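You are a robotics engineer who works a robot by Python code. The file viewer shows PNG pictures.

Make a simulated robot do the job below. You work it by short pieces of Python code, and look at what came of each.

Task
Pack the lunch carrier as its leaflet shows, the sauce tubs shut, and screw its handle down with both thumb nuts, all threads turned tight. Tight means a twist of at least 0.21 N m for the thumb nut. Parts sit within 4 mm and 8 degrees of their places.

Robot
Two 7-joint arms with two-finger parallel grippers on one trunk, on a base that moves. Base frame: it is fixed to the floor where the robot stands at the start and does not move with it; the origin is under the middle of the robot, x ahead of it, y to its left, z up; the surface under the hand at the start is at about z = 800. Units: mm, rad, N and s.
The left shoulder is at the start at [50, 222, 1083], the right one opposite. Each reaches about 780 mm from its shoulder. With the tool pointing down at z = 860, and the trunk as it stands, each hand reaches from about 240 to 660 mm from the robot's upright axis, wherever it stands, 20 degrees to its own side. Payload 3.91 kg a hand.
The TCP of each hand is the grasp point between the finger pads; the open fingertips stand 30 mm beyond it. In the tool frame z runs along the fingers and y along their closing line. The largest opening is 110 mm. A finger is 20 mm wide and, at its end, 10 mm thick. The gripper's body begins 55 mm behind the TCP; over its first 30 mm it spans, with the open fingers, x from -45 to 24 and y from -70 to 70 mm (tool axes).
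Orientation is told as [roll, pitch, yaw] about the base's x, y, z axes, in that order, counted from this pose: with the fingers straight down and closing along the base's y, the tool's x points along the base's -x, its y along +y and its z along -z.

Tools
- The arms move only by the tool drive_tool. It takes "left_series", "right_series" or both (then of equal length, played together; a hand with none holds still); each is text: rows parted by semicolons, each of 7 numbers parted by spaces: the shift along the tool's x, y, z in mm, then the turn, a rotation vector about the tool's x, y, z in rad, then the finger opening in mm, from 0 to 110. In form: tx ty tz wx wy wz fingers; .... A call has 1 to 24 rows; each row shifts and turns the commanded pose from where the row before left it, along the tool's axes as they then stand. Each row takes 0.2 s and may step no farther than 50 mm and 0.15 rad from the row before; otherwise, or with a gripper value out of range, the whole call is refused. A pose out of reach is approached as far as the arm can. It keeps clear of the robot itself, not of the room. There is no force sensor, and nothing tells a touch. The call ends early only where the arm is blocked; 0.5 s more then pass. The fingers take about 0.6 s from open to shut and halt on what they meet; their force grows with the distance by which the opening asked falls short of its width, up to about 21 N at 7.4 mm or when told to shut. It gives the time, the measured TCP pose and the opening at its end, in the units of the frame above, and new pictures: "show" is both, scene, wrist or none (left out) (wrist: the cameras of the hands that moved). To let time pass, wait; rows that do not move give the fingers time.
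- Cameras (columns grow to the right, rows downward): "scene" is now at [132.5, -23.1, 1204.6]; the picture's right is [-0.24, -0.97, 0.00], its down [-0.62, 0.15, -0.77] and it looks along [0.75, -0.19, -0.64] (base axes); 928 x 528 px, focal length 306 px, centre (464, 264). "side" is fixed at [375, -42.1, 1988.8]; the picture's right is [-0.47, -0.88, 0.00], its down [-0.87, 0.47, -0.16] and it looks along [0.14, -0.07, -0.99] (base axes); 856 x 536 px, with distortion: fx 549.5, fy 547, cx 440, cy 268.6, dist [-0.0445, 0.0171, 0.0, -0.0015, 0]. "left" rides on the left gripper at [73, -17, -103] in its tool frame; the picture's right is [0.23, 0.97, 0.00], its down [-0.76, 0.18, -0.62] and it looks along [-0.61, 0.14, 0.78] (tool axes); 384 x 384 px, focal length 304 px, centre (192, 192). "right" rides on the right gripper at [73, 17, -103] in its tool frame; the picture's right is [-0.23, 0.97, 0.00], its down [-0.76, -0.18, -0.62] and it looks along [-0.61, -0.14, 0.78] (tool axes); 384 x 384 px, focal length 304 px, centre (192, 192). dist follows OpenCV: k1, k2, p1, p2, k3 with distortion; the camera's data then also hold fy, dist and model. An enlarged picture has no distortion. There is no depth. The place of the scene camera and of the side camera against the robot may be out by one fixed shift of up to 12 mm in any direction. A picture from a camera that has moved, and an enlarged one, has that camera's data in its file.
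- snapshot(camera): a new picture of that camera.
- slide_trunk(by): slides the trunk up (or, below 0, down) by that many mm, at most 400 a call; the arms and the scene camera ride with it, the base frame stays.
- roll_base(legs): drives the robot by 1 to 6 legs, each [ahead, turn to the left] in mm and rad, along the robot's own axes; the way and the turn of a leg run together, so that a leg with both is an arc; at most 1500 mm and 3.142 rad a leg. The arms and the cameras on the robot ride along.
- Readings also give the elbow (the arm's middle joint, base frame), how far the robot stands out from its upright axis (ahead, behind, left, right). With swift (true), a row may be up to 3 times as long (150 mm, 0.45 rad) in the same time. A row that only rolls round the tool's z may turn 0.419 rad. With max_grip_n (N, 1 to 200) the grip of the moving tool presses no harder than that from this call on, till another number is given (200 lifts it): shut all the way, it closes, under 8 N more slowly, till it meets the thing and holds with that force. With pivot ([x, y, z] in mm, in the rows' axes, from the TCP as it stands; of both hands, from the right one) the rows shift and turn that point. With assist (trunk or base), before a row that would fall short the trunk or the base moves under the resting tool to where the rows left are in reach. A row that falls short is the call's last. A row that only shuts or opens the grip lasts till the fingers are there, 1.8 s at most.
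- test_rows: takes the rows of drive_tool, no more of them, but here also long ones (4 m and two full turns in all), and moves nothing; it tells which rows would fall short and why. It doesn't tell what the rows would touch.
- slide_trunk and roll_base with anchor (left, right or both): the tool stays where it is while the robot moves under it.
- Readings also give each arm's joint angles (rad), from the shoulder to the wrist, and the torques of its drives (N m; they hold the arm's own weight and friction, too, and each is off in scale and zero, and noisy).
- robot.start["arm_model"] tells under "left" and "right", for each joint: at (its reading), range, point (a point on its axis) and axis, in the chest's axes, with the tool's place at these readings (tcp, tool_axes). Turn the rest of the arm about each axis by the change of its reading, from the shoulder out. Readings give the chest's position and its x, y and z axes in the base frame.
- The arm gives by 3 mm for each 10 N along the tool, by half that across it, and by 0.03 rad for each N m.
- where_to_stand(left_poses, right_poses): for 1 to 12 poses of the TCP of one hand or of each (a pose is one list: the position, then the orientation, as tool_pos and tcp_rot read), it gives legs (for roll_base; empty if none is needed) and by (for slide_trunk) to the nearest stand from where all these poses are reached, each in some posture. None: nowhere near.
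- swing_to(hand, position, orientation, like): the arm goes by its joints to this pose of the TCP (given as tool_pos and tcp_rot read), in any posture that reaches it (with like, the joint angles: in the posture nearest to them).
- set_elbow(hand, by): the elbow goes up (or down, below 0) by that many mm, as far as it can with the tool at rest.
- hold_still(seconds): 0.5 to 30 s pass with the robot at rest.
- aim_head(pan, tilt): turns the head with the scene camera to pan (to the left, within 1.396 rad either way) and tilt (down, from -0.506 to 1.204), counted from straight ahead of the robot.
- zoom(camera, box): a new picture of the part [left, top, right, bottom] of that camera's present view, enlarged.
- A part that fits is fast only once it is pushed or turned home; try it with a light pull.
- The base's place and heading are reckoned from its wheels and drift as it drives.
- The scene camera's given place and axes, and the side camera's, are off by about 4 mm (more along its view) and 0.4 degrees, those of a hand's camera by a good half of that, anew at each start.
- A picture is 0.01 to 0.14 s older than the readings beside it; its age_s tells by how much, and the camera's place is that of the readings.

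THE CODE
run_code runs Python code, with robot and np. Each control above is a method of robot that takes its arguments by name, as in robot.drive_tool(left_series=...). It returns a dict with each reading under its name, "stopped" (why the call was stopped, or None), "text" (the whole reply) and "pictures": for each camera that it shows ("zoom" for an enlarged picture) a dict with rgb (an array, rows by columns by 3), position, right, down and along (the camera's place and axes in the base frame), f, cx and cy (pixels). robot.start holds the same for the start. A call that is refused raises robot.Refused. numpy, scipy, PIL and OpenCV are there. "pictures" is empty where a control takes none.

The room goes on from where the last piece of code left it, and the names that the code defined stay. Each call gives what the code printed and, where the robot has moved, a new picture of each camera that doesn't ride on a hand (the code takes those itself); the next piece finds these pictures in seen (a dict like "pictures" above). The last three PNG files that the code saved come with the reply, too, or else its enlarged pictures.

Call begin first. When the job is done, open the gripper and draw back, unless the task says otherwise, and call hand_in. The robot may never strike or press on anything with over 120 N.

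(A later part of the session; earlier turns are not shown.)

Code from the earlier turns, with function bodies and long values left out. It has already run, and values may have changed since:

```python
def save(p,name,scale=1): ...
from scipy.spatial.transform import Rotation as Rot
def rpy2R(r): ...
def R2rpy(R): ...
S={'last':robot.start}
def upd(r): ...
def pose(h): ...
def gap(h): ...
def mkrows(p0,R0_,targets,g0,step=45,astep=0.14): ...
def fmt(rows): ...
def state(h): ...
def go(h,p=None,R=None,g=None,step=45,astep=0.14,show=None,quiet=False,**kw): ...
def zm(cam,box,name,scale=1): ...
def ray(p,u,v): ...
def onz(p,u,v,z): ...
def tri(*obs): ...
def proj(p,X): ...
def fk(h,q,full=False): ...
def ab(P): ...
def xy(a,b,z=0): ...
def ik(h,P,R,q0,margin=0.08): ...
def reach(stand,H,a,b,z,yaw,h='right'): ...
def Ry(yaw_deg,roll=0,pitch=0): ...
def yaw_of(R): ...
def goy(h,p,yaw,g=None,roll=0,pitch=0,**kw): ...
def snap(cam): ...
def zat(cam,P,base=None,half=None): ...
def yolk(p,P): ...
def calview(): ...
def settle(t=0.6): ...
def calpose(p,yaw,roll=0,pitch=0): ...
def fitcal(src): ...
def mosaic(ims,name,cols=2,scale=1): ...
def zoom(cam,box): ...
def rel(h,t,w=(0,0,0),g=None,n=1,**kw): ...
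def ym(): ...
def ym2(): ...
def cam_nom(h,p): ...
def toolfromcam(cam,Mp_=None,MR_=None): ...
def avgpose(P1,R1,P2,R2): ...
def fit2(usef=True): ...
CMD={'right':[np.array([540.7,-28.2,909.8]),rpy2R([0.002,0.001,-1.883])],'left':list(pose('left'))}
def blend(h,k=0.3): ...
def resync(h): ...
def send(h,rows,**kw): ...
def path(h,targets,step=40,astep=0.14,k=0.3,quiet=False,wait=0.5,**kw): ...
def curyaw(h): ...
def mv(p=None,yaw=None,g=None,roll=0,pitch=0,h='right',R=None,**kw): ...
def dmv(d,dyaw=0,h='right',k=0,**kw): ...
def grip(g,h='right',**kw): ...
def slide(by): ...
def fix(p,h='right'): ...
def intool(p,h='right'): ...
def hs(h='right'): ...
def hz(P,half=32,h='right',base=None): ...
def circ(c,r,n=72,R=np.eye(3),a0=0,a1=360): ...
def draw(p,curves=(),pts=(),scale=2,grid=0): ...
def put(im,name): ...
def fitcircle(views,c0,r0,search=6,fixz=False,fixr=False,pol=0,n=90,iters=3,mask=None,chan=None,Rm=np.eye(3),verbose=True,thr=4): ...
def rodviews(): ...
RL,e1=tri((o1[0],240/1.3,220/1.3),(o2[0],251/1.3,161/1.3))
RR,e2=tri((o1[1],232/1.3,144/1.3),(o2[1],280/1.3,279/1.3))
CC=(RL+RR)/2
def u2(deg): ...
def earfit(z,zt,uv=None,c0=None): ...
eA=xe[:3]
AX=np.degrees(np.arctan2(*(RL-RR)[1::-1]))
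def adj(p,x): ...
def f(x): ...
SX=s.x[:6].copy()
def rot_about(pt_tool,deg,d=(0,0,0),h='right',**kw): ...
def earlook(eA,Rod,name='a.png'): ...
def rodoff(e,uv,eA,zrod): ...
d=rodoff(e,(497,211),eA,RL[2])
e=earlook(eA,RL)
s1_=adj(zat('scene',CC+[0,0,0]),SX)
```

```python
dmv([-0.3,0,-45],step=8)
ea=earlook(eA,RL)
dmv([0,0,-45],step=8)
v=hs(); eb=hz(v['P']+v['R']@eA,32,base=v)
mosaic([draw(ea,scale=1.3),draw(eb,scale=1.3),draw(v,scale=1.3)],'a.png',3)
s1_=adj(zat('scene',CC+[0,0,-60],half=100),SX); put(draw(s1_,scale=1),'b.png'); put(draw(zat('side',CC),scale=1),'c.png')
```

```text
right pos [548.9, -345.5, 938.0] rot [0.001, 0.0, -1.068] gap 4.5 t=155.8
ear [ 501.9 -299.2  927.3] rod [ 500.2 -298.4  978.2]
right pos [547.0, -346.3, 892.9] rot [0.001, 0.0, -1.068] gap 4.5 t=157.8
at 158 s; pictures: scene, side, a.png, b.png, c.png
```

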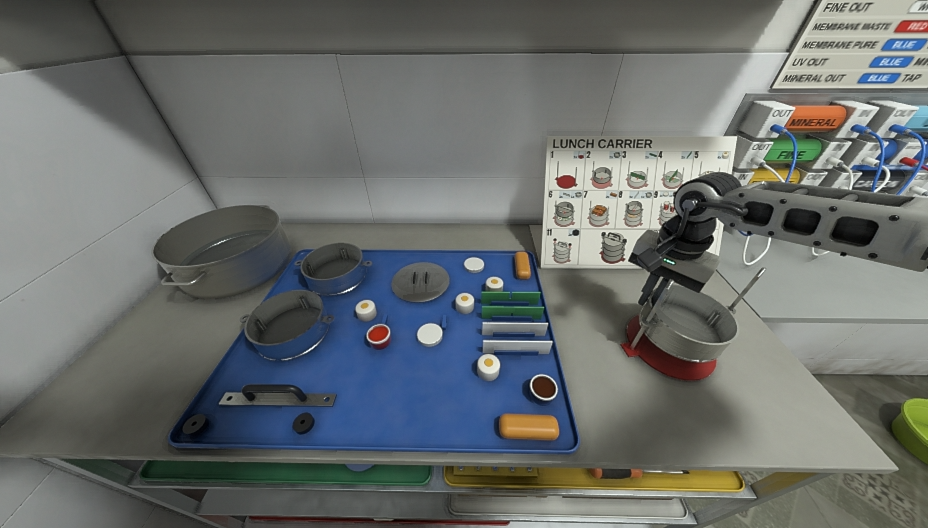

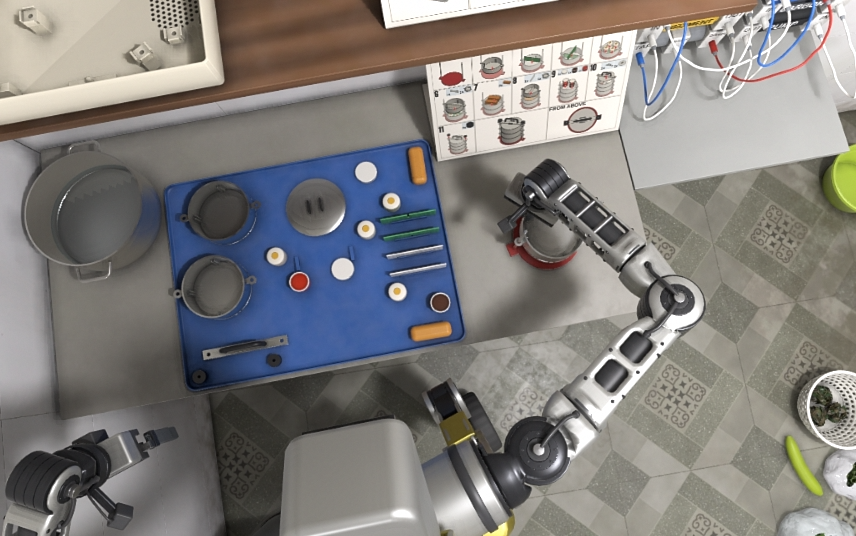

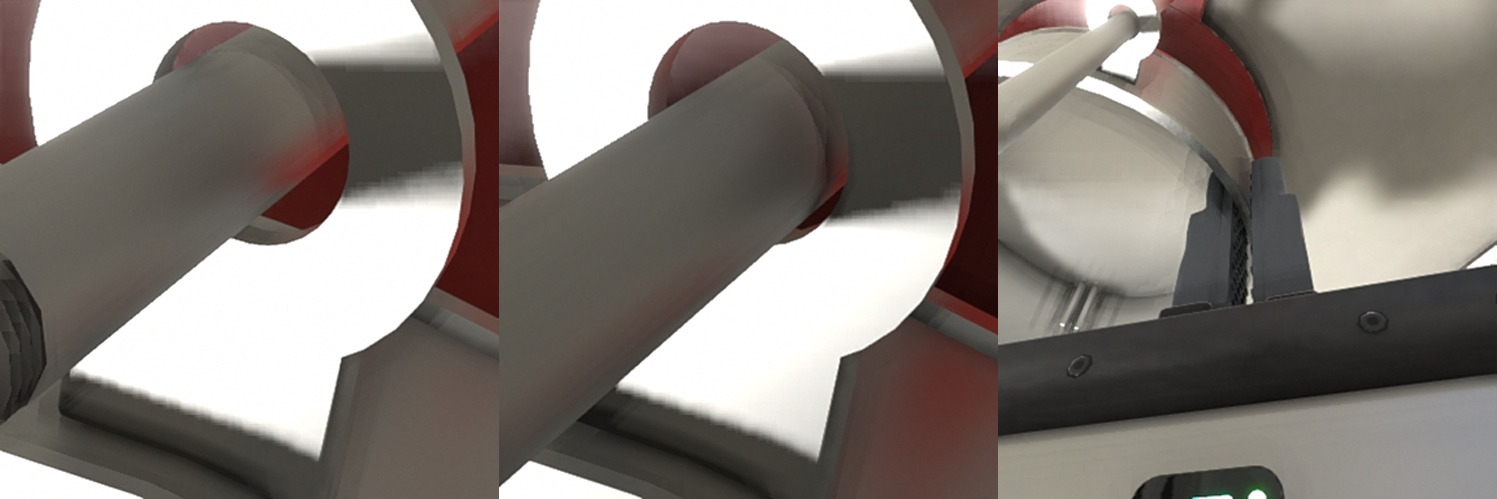

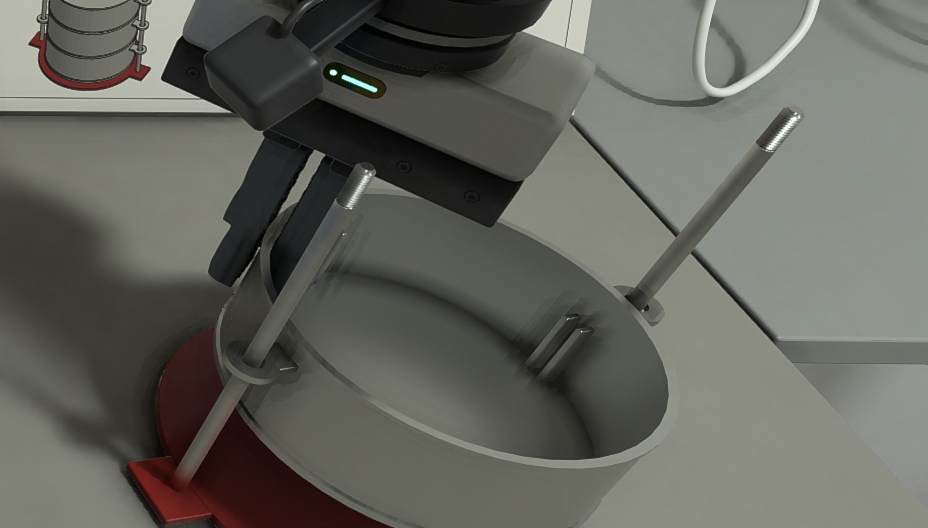

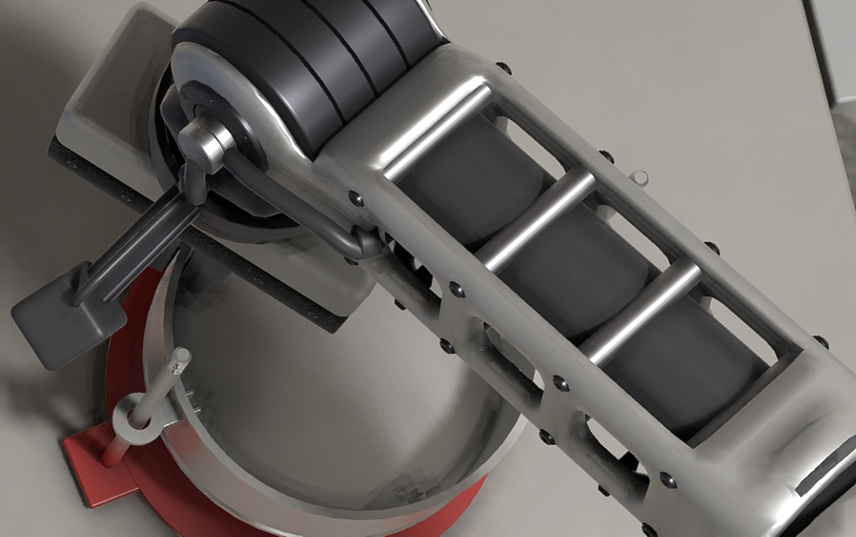

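```python
def tq(h='right',n=1):
    T=[np.array(settle(0.5)[h+'_joint torques']) for i in range(n)]; return np.mean(T,0)
def wrench(dt,h='right'):
    """force on the tool (base axes, N) from a change of drive torques; point force at the TCP"""
    q=S['last'][h+'_joint angles']; P,R,pts,axs=fk(h,q,True); Rch=np.array(S['last']['chest axes']).T
    J=np.cross(axs,P-pts)/1000
    F=np.linalg.lstsq(J,-dt,rcond=None)[0]; return Rch@F
print(CMD['right'][0])
dmv([-0.2,-0.3,-30],step=6)
t0=tq(n=3)
for i in range(4):
    slide(-1.5); t1=tq(n=2); v=hs(); eb=hz(v['P']+v['R']@eA,32,base=v); x=fitcircle([intool(eb)],eA,9.1,search=8,fixz=True,verbose=False)
    print(np.round(v['P'],1),wrench(t1-t0),np.round(x,2).tolist())
s1_=adj(zat('scene',CC+[0,0,-150]),SX); put(draw(s1_,scale=1),'b.png')
```

```text
[ 548.7 -346.2  893.4]
right pos [546.3, -345.3, 864.3] rot [0.0, 0.002, -1.065] gap 4.5 t=159.9
[ 545.  -345.9  862.7] [-3.8 -0.2  1.4] [63.72, -18.46, 11.0, 9.11]
[ 545.6 -346.5  860.9] [-3.3  0.1  1.2] [63.73, -18.4, 11.0, 9.11]
[ 546.2 -345.9  859.9] [-4.5 -0.2  1.9] [63.74, -18.36, 11.0, 9.12]
[ 545.2 -346.   857.4] [-3.  -0.1  1.1] [63.72, -18.46, 11.0, 9.11]
at 170 s; pictures: scene, side, b.png
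```

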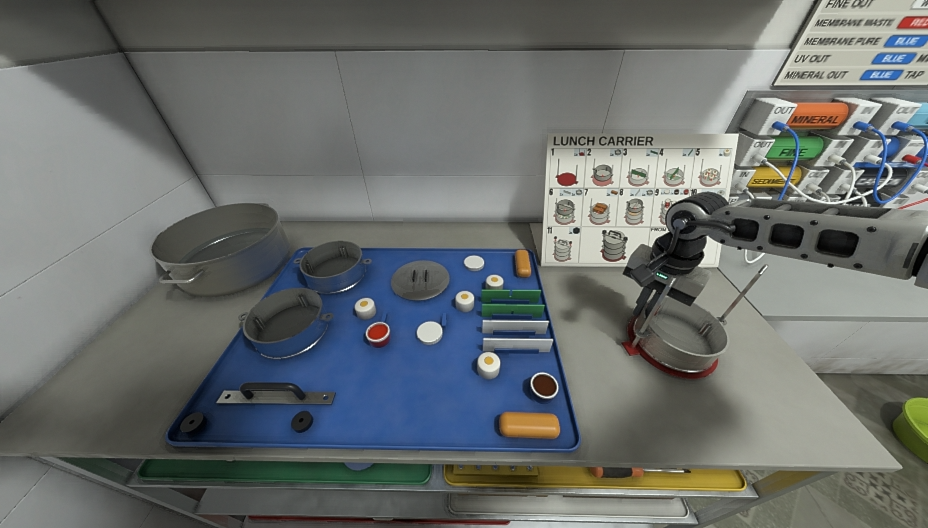

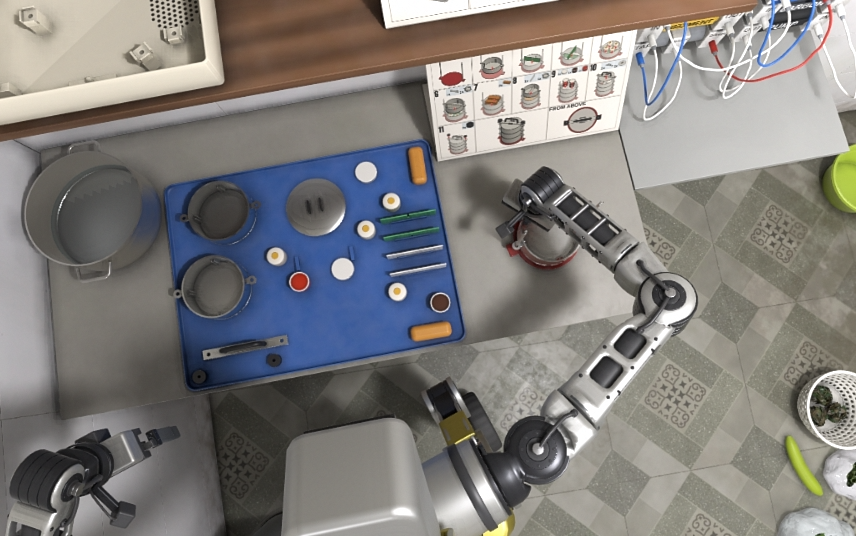

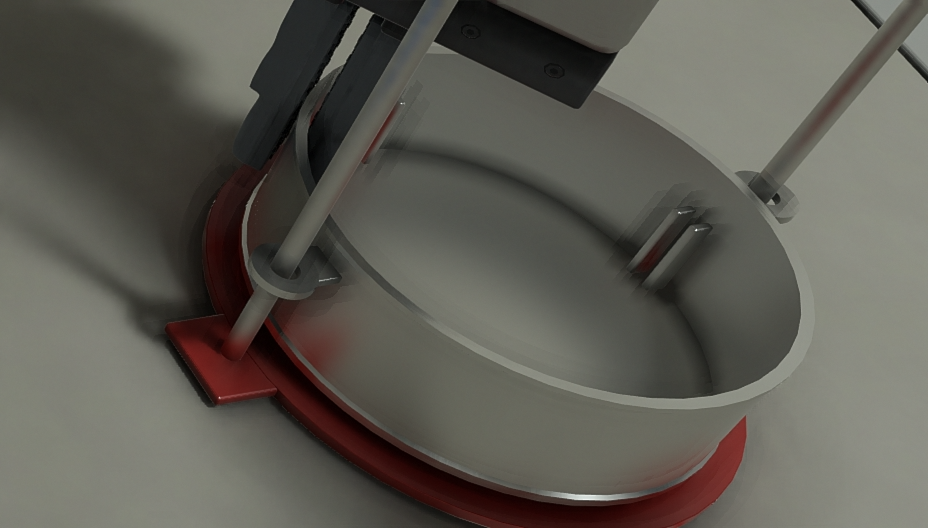

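```python
t0=tq(n=3)
for i in range(5):
    slide(-1.0); t1=tq(n=2); v=hs(); eb=hz(v['P']+v['R']@eA,32,base=v); x=fitcircle([intool(eb)],eA,9.1,search=8,fixz=True,verbose=False)
    F=wrench(t1-t0); print(np.round(v['P'],1),F,np.round(x,2).tolist(),np.round(t1-t0,2).tolist())
    if F[2]>2.5: break
s1_=adj(zat('scene',CC+[0,0,-150]),SX); put(draw(s1_,scale=1),'b.png')
```

```text
[ 545.3 -346.1  857.1] [ 0.5 -0.3  0. ] [63.74, -18.41, 11.0, 9.11] [-0.11, 0.06, -0.19, 0.22, 0.01, -0.06, -0.04]
[ 545.8 -345.6  857.2] [ 1.2 -0.2  2.4] [63.75, -18.37, 11.0, 9.12] [-1.35, 0.23, -0.95, 0.25, 0.08, -0.03, -0.04]
[ 545.7 -345.6  857.2] [-0.1 -0.3  5.3] [63.74, -18.39, 11.0, 9.12] [-1.95, -0.36, -1.36, 0.15, 0.07, -0.2, -0.04]
at 178 s; pictures: scene, side, b.png
```

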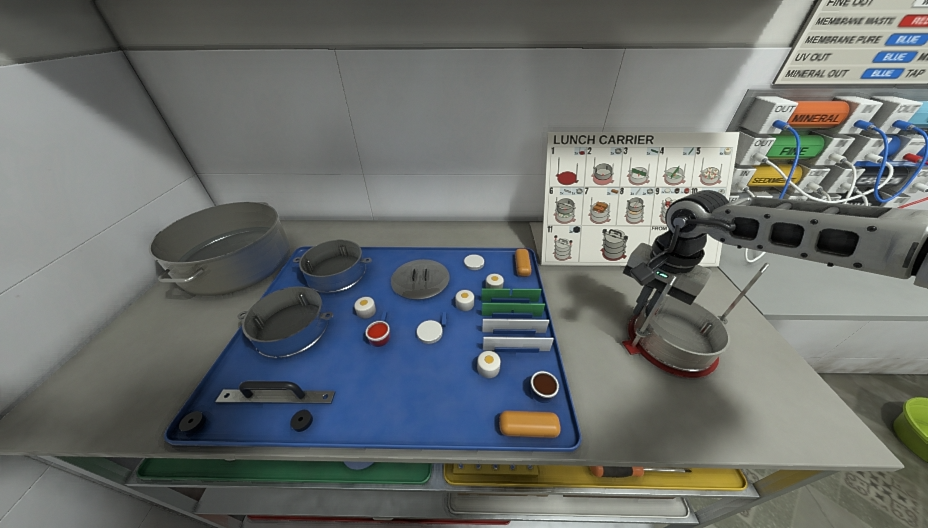

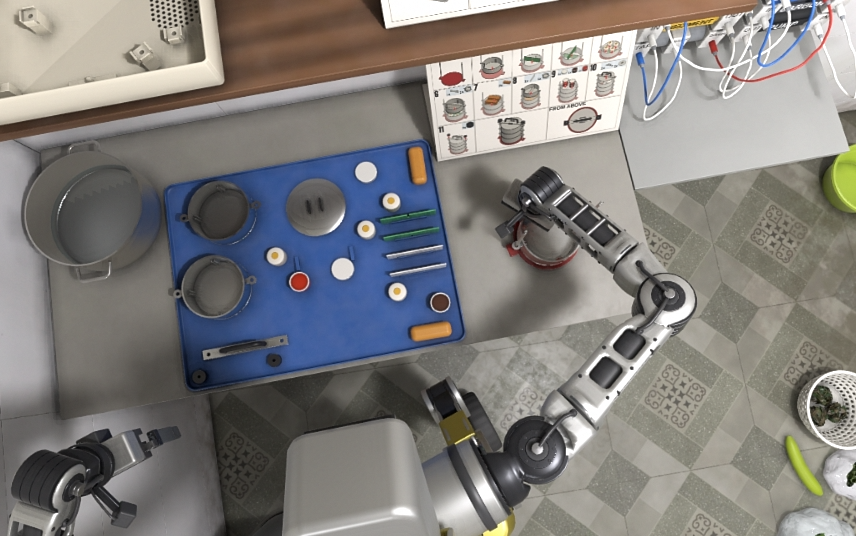

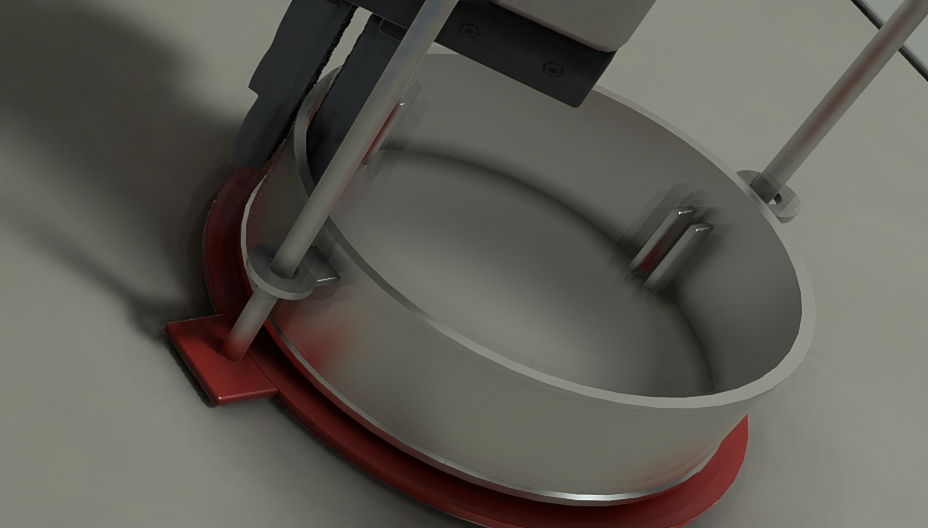

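```python
slide(1.5)
grip(22)
slide(25)
mv([546,-346,1040],step=30)
mv([491,-395,1030],AX-180); w1=hs()
zL=hz(CC*[1,1,0]+u2(AX)*58+[0,0,838],32,base=w1); zR=hz(CC*[1,1,0]-u2(AX)*58+[0,0,838],32,base=w1)
zF=hz(CC*[1,1,0]+u2(AX-90)*58+[0,0,838],32,base=w1); zN=hz(CC*[1,1,0]+u2(AX+90)*58+[0,0,838],32,base=w1)
put(draw(w1),'a.png'); mosaic([z for z in [zL,zR,zF,zN] if z is not None],'b.png',2,1.3)
```

```text
gap 21.2
right pos [543.4, -346.7, 1042.4] rot [0.0, 0.001, -1.069] gap 21.2 t=184.1
right pos [486.7, -393.5, 1030.7] rot [0.001, -0.001, -1.686] gap 21.2 t=186.0
at 186 s; pictures: scene, side, a.png, b.png
```

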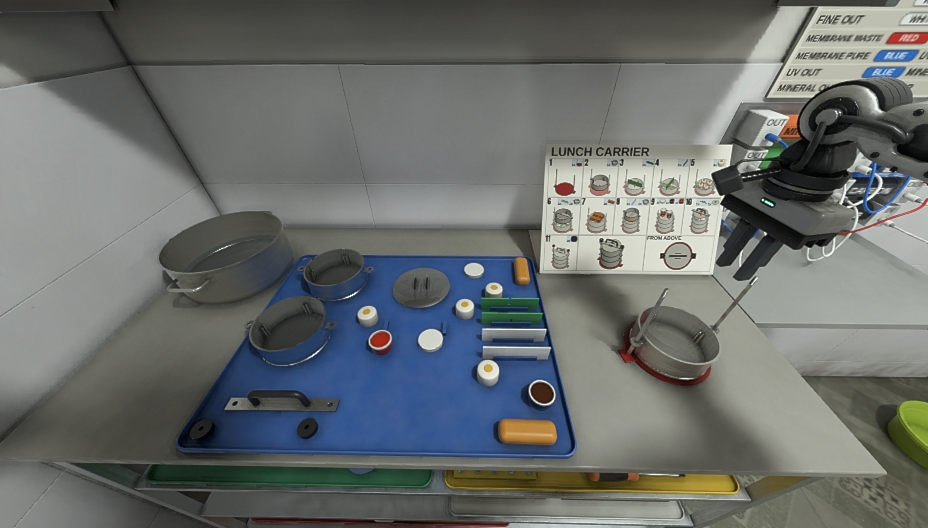

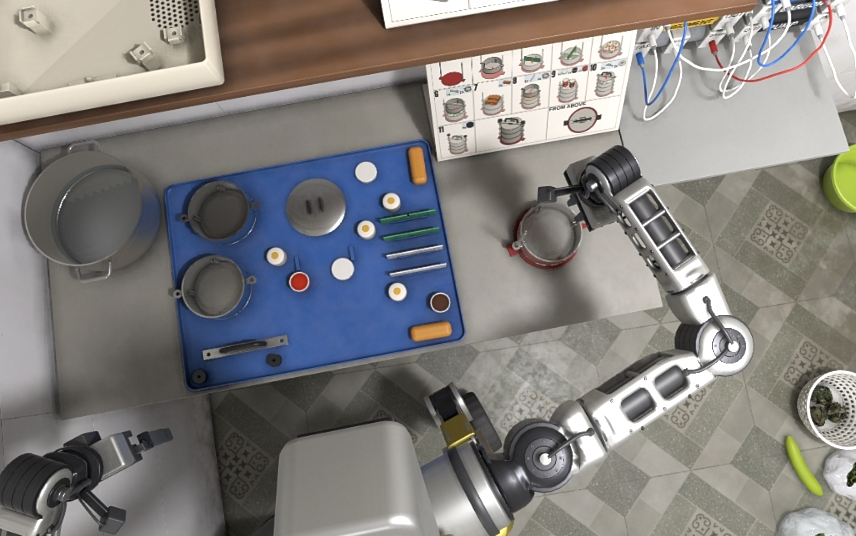

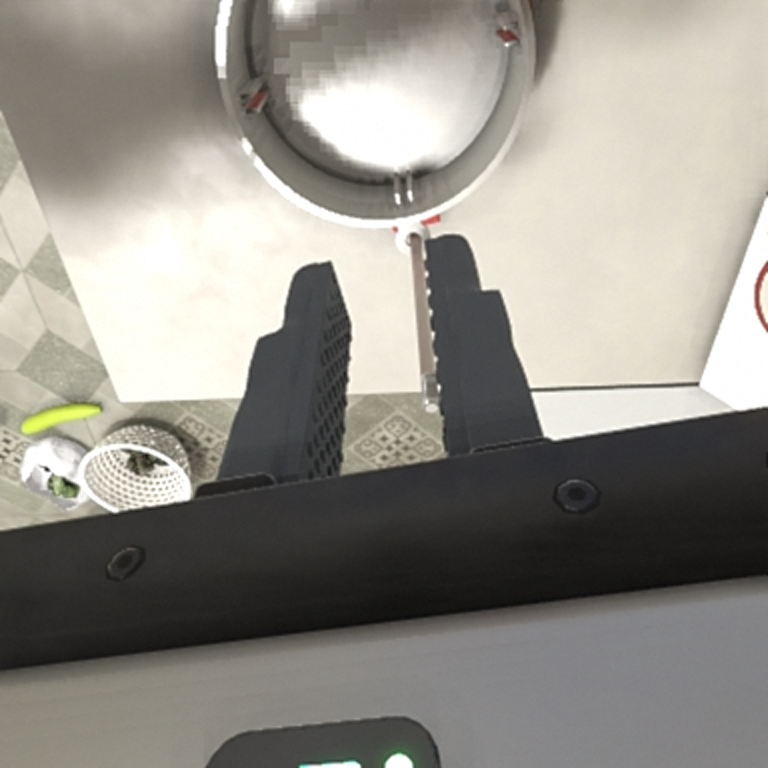

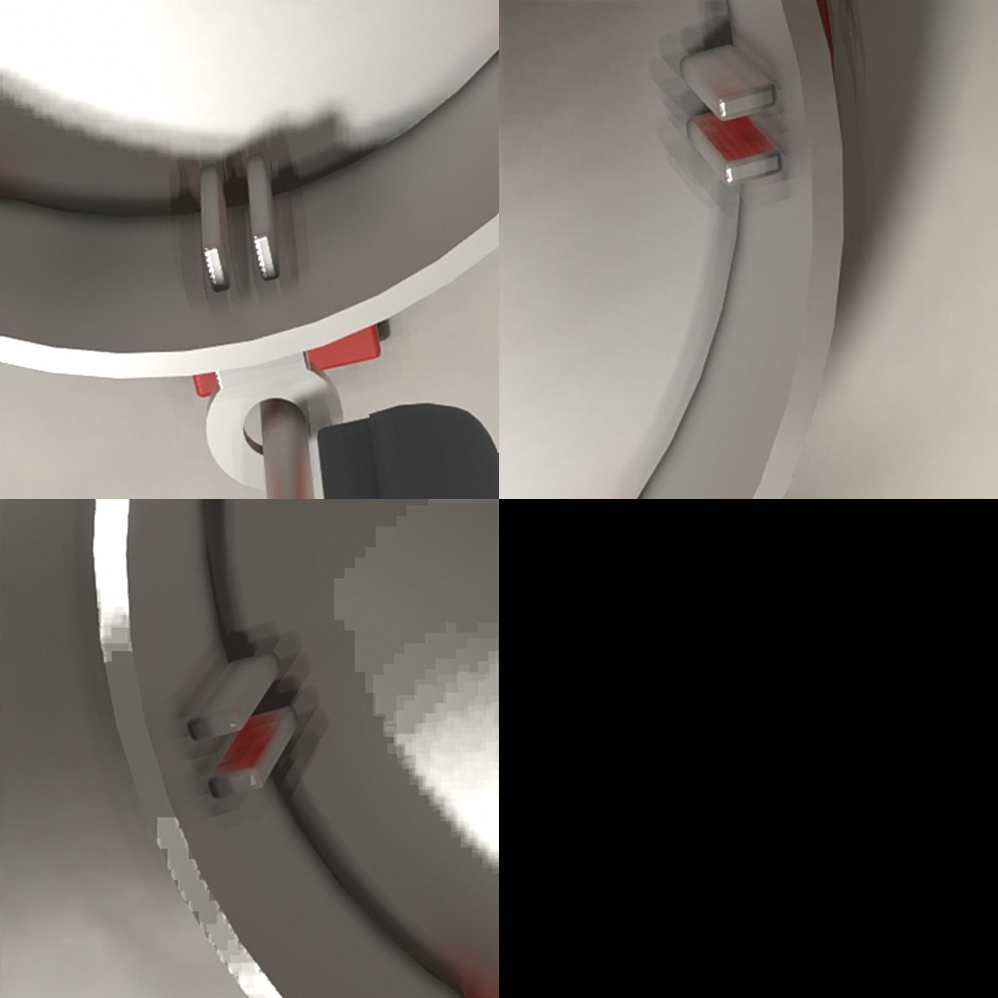

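```python
def slotviews(C,ax,zr):
    w=hs(); Z=[hz(np.array([C[0],C[1],zr])+u2(ax+a)*58,32,base=w) for a in (0,180,-90,90)]
    return w,Z
mv([495,-335,1040],AX-180); w2,Z2=slotviews(CC,AX,838)
mv([486,-420,1040],AX-360); w3,Z3=slotviews(CC,AX,838)
blank=np.zeros((384,384,3),np.uint8)
mosaic([z if z is not None else blank for z in Z2+Z3],'a.png',4,1)
xr=fitcircle([w2,w3],[CC[0],CC[1],857],66.3,search=4)
mv([560,-150,1130],-150)
mv([590,-10,1180],-108)
r=upd(robot.aim_head(pan=-0.3,tilt=0.2)); settle(0.5)
hp=adj(zat('scene',CMD['right'][0]+[0,0,90],half=230),SX); HP=hs()
Pm,Rm=HP['P'],HP['R']
cur=[np.array([Pm+Rm@[x,0,z] for z in (40,-240)]) for x in (-80,-40,0,40,80)]+[np.array([Pm+Rm@[x,0,z] for x in (-100,120)]) for z in (30,0,-50,-100,-150)]
put(draw(hp,cur,scale=1.5),'b.png')
```

```text
right pos [493.6, -336.1, 1040.9] rot [0.003, 0.0, -1.688] gap 21.2 t=187.2
right pos [484.9, -418.3, 1040.7] rot [0.0, -0.002, 1.457] gap 21.2 t=192.9
circle [490.61, -376.88, 852.57, 65.35] n [67, 54] med res 0.41
right pos [560.7, -149.3, 1129.7] rot [0.002, -0.002, -2.62] gap 21.2 t=197.1
right pos [588.7, -9.4, 1183.7] rot [-0.003, 0.002, -1.888] gap 21.2 t=199.2
at 201 s; pictures: scene, side, a.png, b.png
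```

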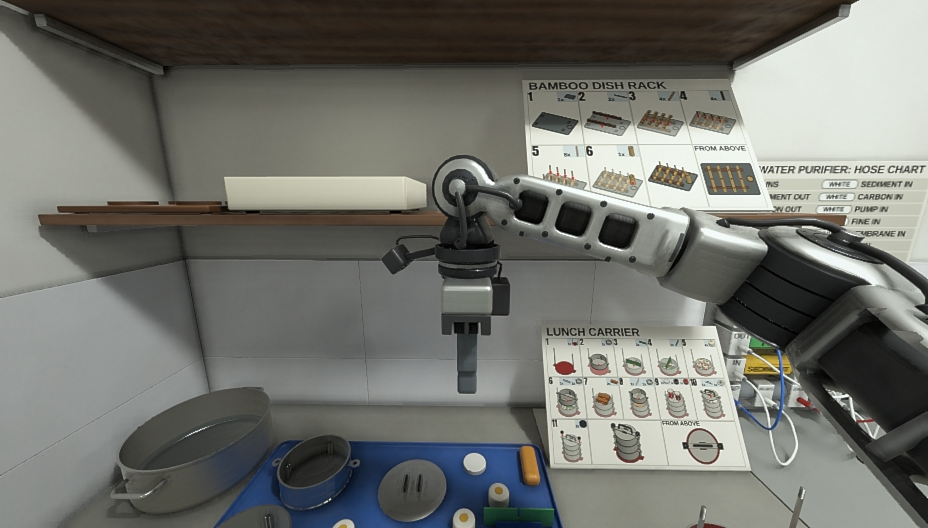

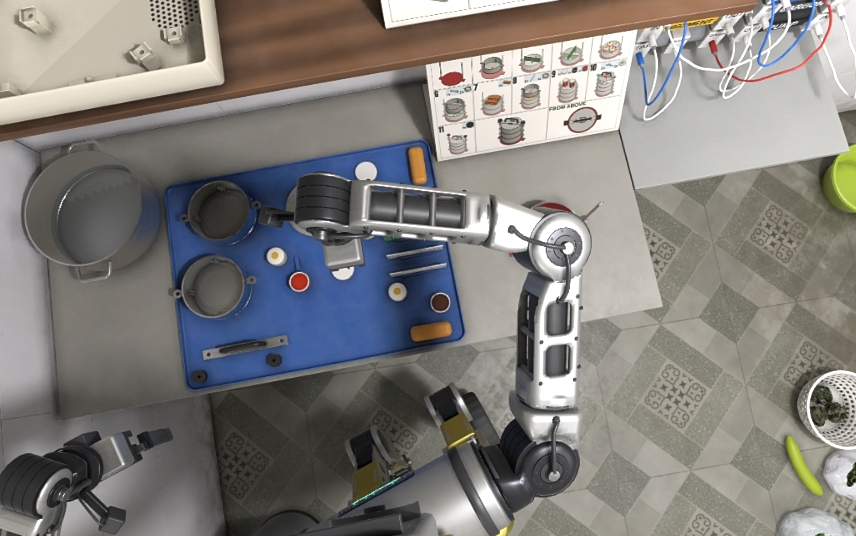

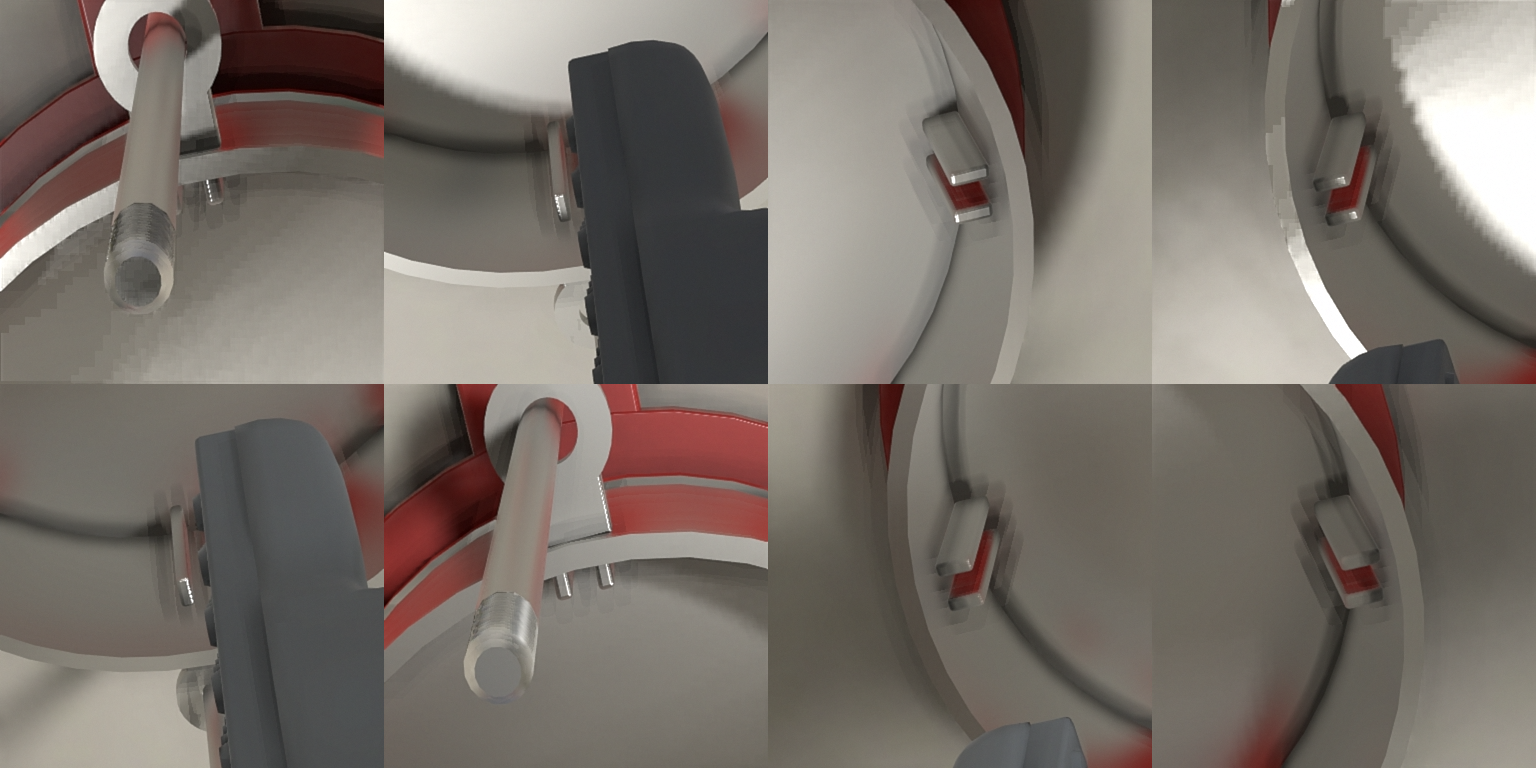

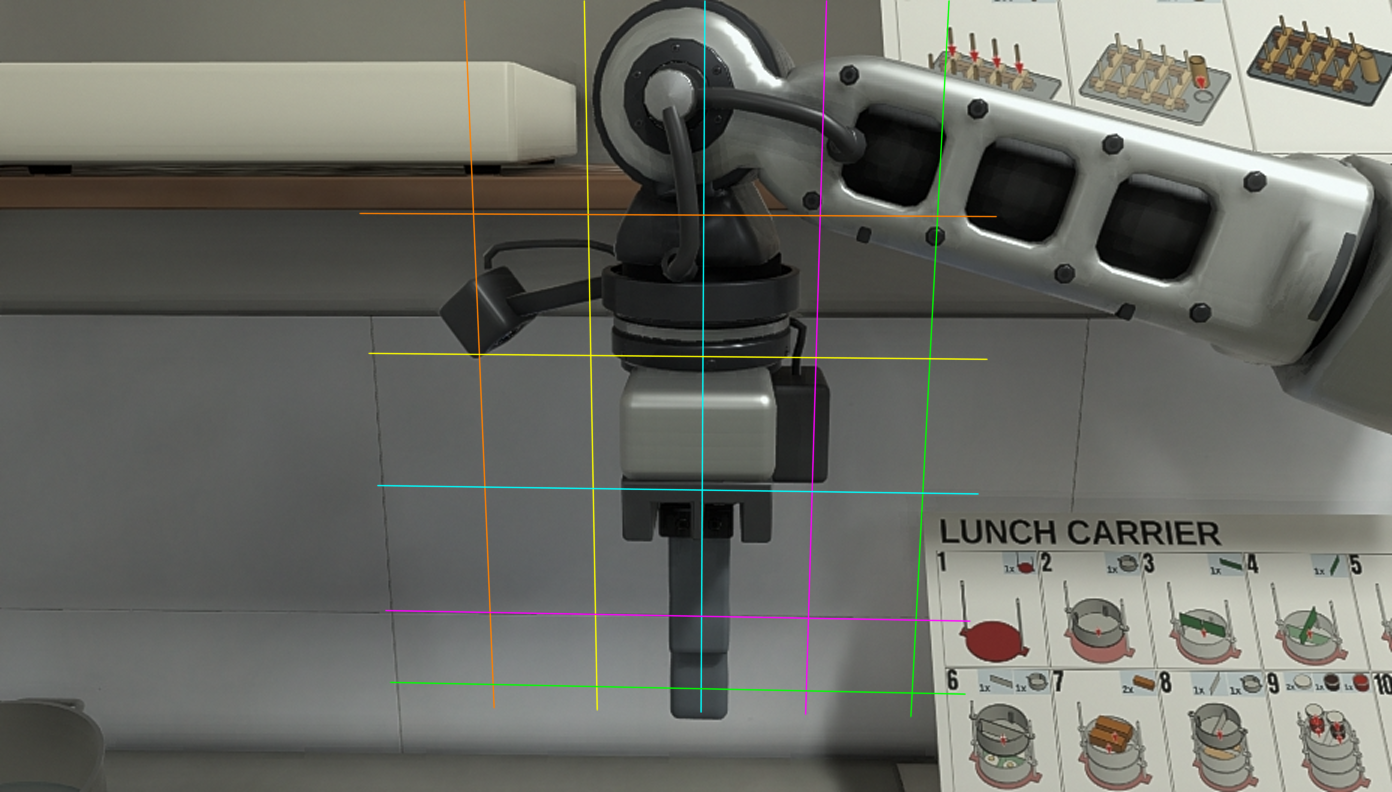

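```python
r=upd(robot.aim_head(pan=-0.55,tilt=0.75))
ribs={'farL':tri((Z2[2],200,177),(Z3[2],198,219)),'farR':tri((Z2[2],204,216),(Z3[2],187,183)),
'nearL':tri((Z2[3],181,183),(Z3[3],211,216)),'nearR':tri((Z2[3],192,217),(Z3[3],209,178)),
'rightN':tri((zR,216/1.3,268/1.3),(Z3[1],222,192),(Z2[1],177,207)),'rightF':tri((zR,265/1.3,257/1.3),(Z3[1],181,202))}
def car(P,C=None,ax=None):
    C=CC if C is None else C; ax=AX if ax is None else ax
    d=np.array(P)-C; return np.round([d@u2(ax),d@u2(ax-90),P[2]],2)
for k,(X,e) in ribs.items(): print(k,X,e,car(X).tolist())
zz=ribs['farL'][0][2]
print('leftF',car(onz(Z2[0],214,192,zz)).tolist(),car(onz(Z3[0],186,207,zz)).tolist())
mv([610,-100,1100],-108)
mv([668,-108,960],-108); d1=hs()
DL=np.array([688,-71,839.5]); DR=np.array([650,-186,839.5])
mv([660,-150,960],-288); d2=hs()
mosaic([draw(d1,pts=[DL,DR]),draw(d2,pts=[DL,DR])],'a.png')
```

```text
farL [ 549.4 -380.4  841.6] [0.6, 0.6] [3.57, 58.33, 841.62]
farR [ 548.6 -386.9  841.4] [0.8, 0.8] [-3.06, 58.31, 841.38]
nearL [ 432.4 -367.   841.3] [0.8, 0.8] [3.3, -59.44, 841.33]
nearR [ 431.5 -373.3  841.3] [0.9, 0.9] [-3.06, -59.61, 841.3]
rightN [ 480.3 -434.1  842.4] [0.4, 0.6, 0.9] [-57.83, -4.07, 842.45]
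rightF [ 486.2 -434.8  842. ] [0.1, 0.1] [-57.81, 1.82, 842.04]
leftF [57.89, 3.37, 841.62] [58.88, 1.5, 841.62]
right pos [612.5, -100.8, 1098.3] rot [-0.003, 0.0, -1.89] gap 21.2 t=204.2
right pos [669.3, -104.7, 957.7] rot [0.001, 0.0, -1.887] gap 21.2 t=206.6
right pos [660.5, -151.3, 958.6] rot [0.004, -0.003, 1.254] gap 21.2 t=212.5
at 212 s; pictures: scene, side, a.png
```

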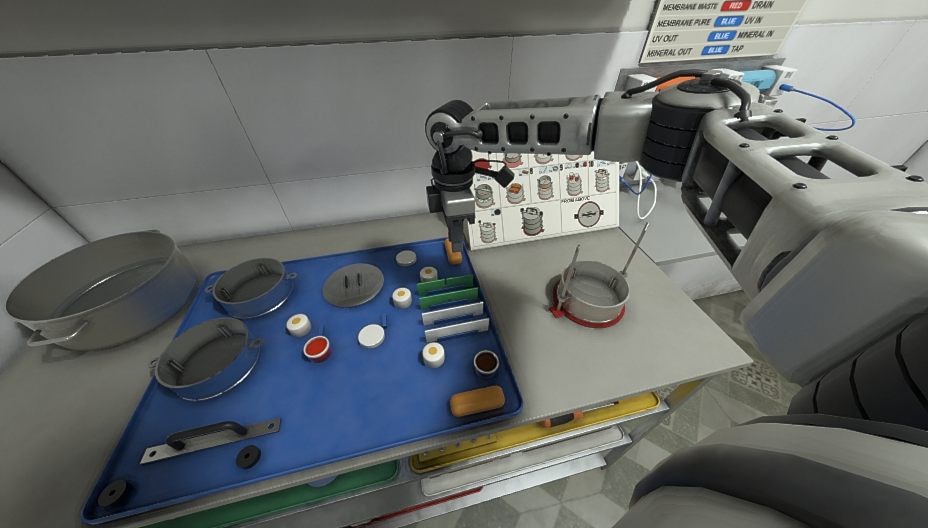

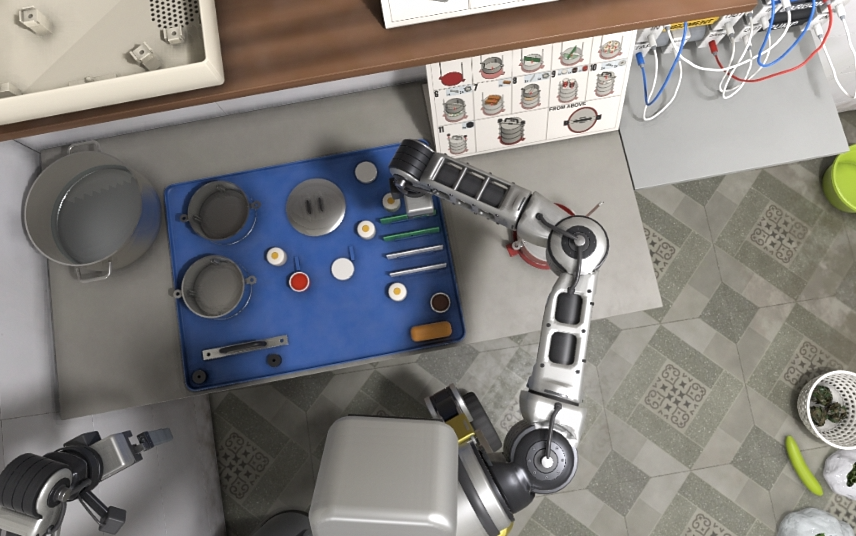

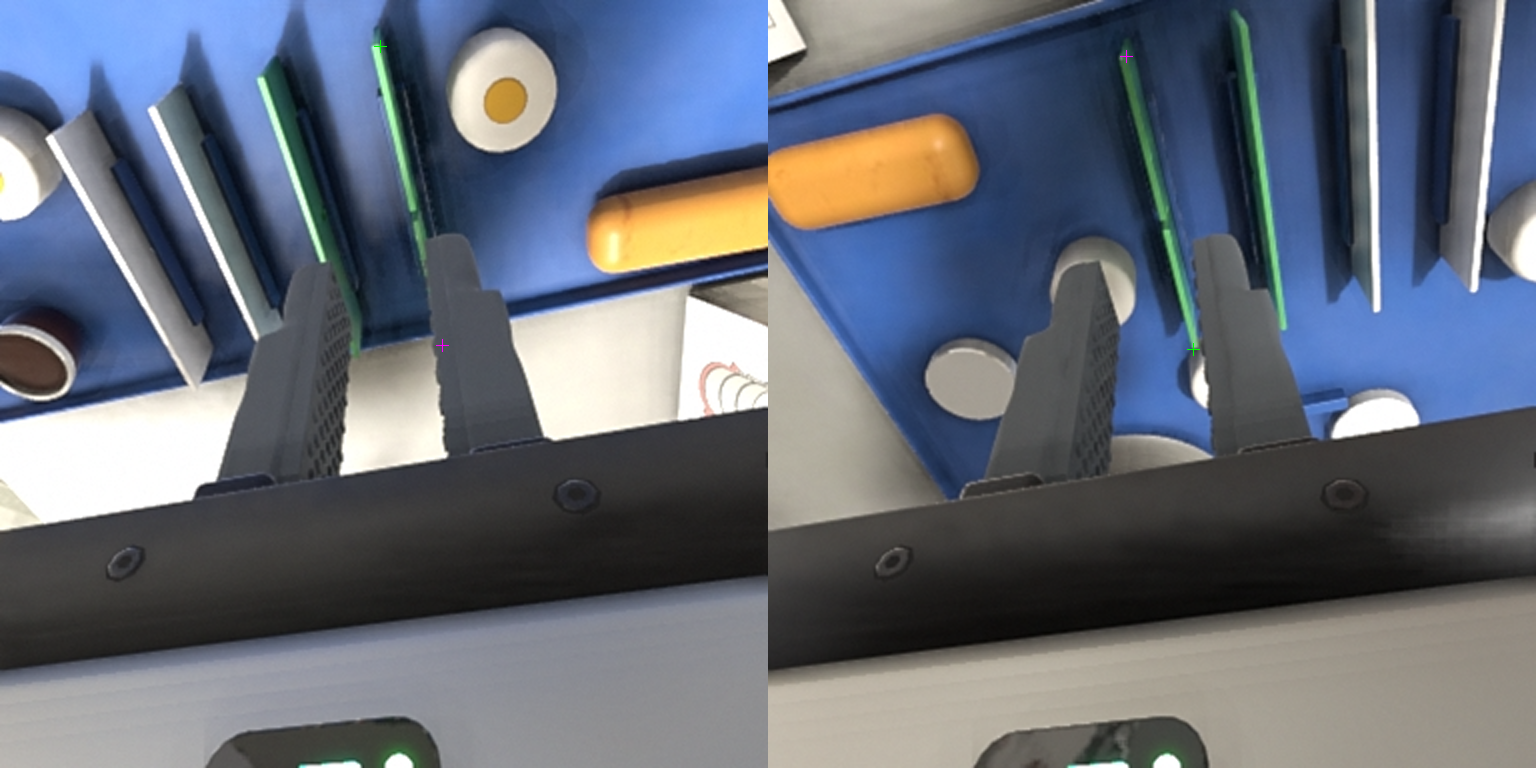

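```python
grip(70)
DM=(DL+DR)/2
d2=hs(); A2=[hz(P,32,base=d2) for P in (DL,DM,DR)]
mv([655,-105,960],-108); d1=hs(); A1=[hz(P,32,base=d1) for P in (DL,DM,DR)]
mosaic([draw(z,pts=[DL,DM,DR],scale=1.3) for z in A2+A1],'a.png',3)
```

```text
gap 69.6
right pos [655.3, -104.9, 960.4] rot [0.004, 0.002, -1.886] gap 69.6 t=219.5
at 219 s; pictures: scene, side, a.png
```

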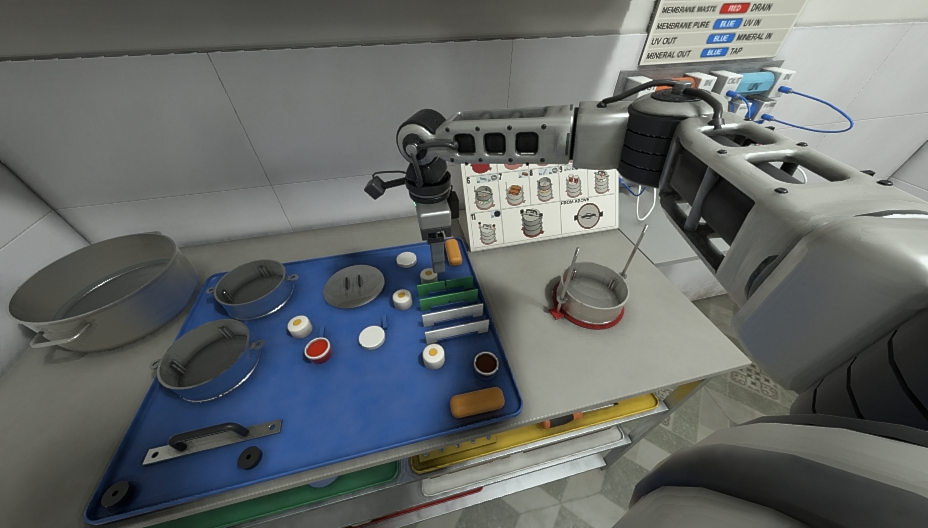

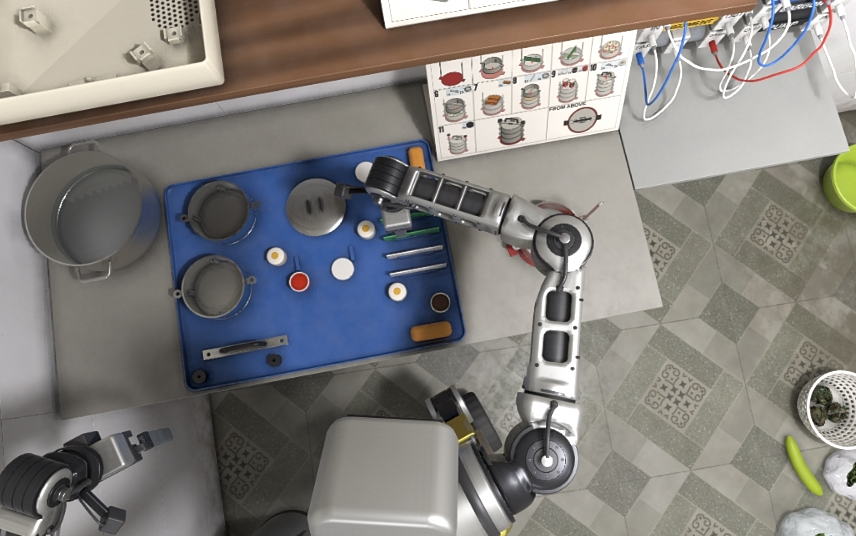

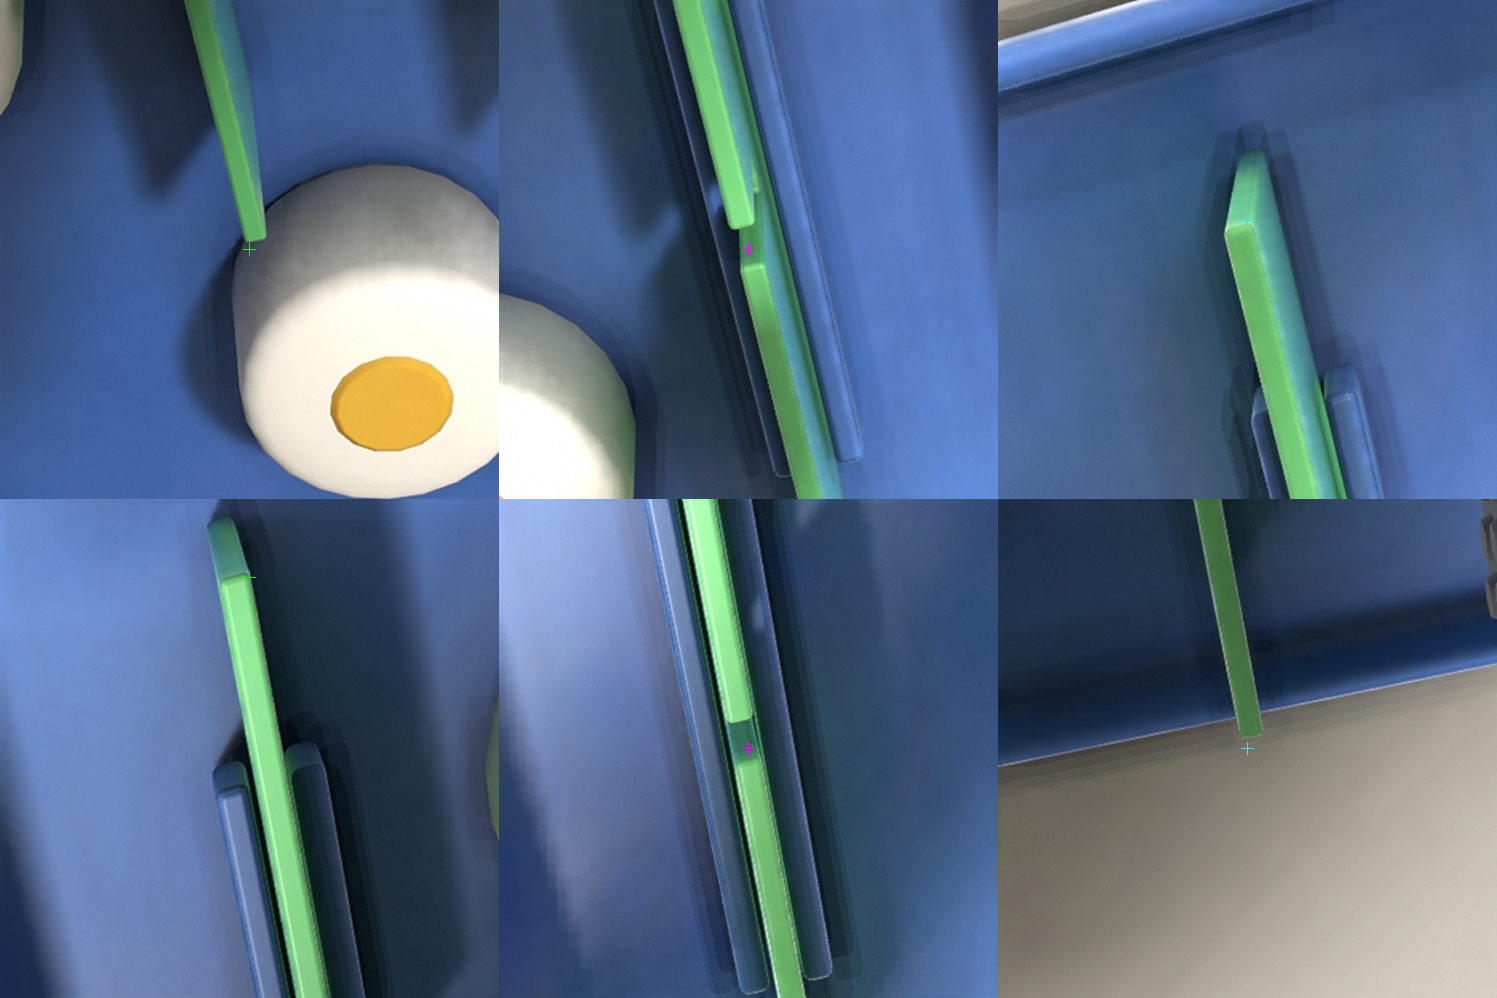

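```python
k=1.3
DL,e1=tri((A2[0],256/k,240/k),(A1[0],235/k,(575-499)/k)); DR,e2=tri((A2[2],(1239-998)/k,223/k),(A1[2],(1252-998)/k,(737-499)/k))
N1,e3=tri((A2[1],(743-499)/k,228/k),(A1[1],(748-499)/k,(759-499)/k)); N2,e4=tri((A2[1],(753-499)/k,264/k),(A1[1],(740-499)/k,(722-499)/k))
print(DL,e1,DR,e2,np.linalg.norm(DL-DR),np.degrees(np.arctan2(*(DL-DR)[1::-1])),N1,N2,np.linalg.norm(N1-N2))
print('width',np.linalg.norm(onz(A1[2],(1242-998)/k,(738-499)/k,DR[2])-onz(A1[2],(1263-998)/k,(734-499)/k,DR[2])))
for zz in (800,802,804): print(zz,onz(A1[0],220/k,(519-499)/k,zz),onz(A2[2],(1253-998)/k,152/k,zz))
DM=(DL+DR)/2; aD=np.degrees(np.arctan2(*(DL-DR)[1::-1]))
def Rtilt(yaw,tilt): return Ry(yaw)@Rot.from_euler('y',tilt,degrees=True).as_matrix()
Rg=Rtilt(aD-180,13); print(Rg@[82,17,-97],Rg@[0,0,30])
```

```text
[687.1 -70.5 837.7] [0.2, 0.2] [ 650.9 -186.   837.8] [0.1, 0.1] 120.96794307965514 72.56500122940045 [ 668.5 -130.1  838. ] [ 669.5 -126.3  838.1] 3.9165099564958648
width 2.401165162072439
800 [687.  -70.7 800. ] [ 651.2 -185.5  800. ]
802 [687.  -70.5 802. ] [ 651.  -185.7  802. ]
804 [687.1 -70.3 804. ] [ 650.8 -185.9  804. ]
[ 33.6  50.3 113. ] [  2.    6.4 -29.2]
at 219 s; pictures: none, as the robot has not moved
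```

```python
mv([DM[0],DM[1],900],R=Rg,g=14)
mv([DM[0],DM[1],873],R=Rg,step=15)
v=hs(); print(v['P']-DM); a1=hz(DL,32,base=v); a2=hz(DM,32,base=v)
print('end seen offset check'); mosaic([draw(v,pts=[DL,DM,DR],scale=1.3),draw(a1,pts=[DL],scale=1.3),draw(a2,pts=[DM],scale=1.3)],'a.png',3)
```

```text
right pos [668.3, -128.5, 899.7] rot [-0.003, 0.224, -1.879] gap 14.2 t=221.3
right pos [667.9, -127.9, 872.6] rot [-0.003, 0.224, -1.879] gap 14.2 t=222.7
[-0.9 -0.1 34.6]
end seen offset check
at 223 s; pictures: scene, side, a.png
```

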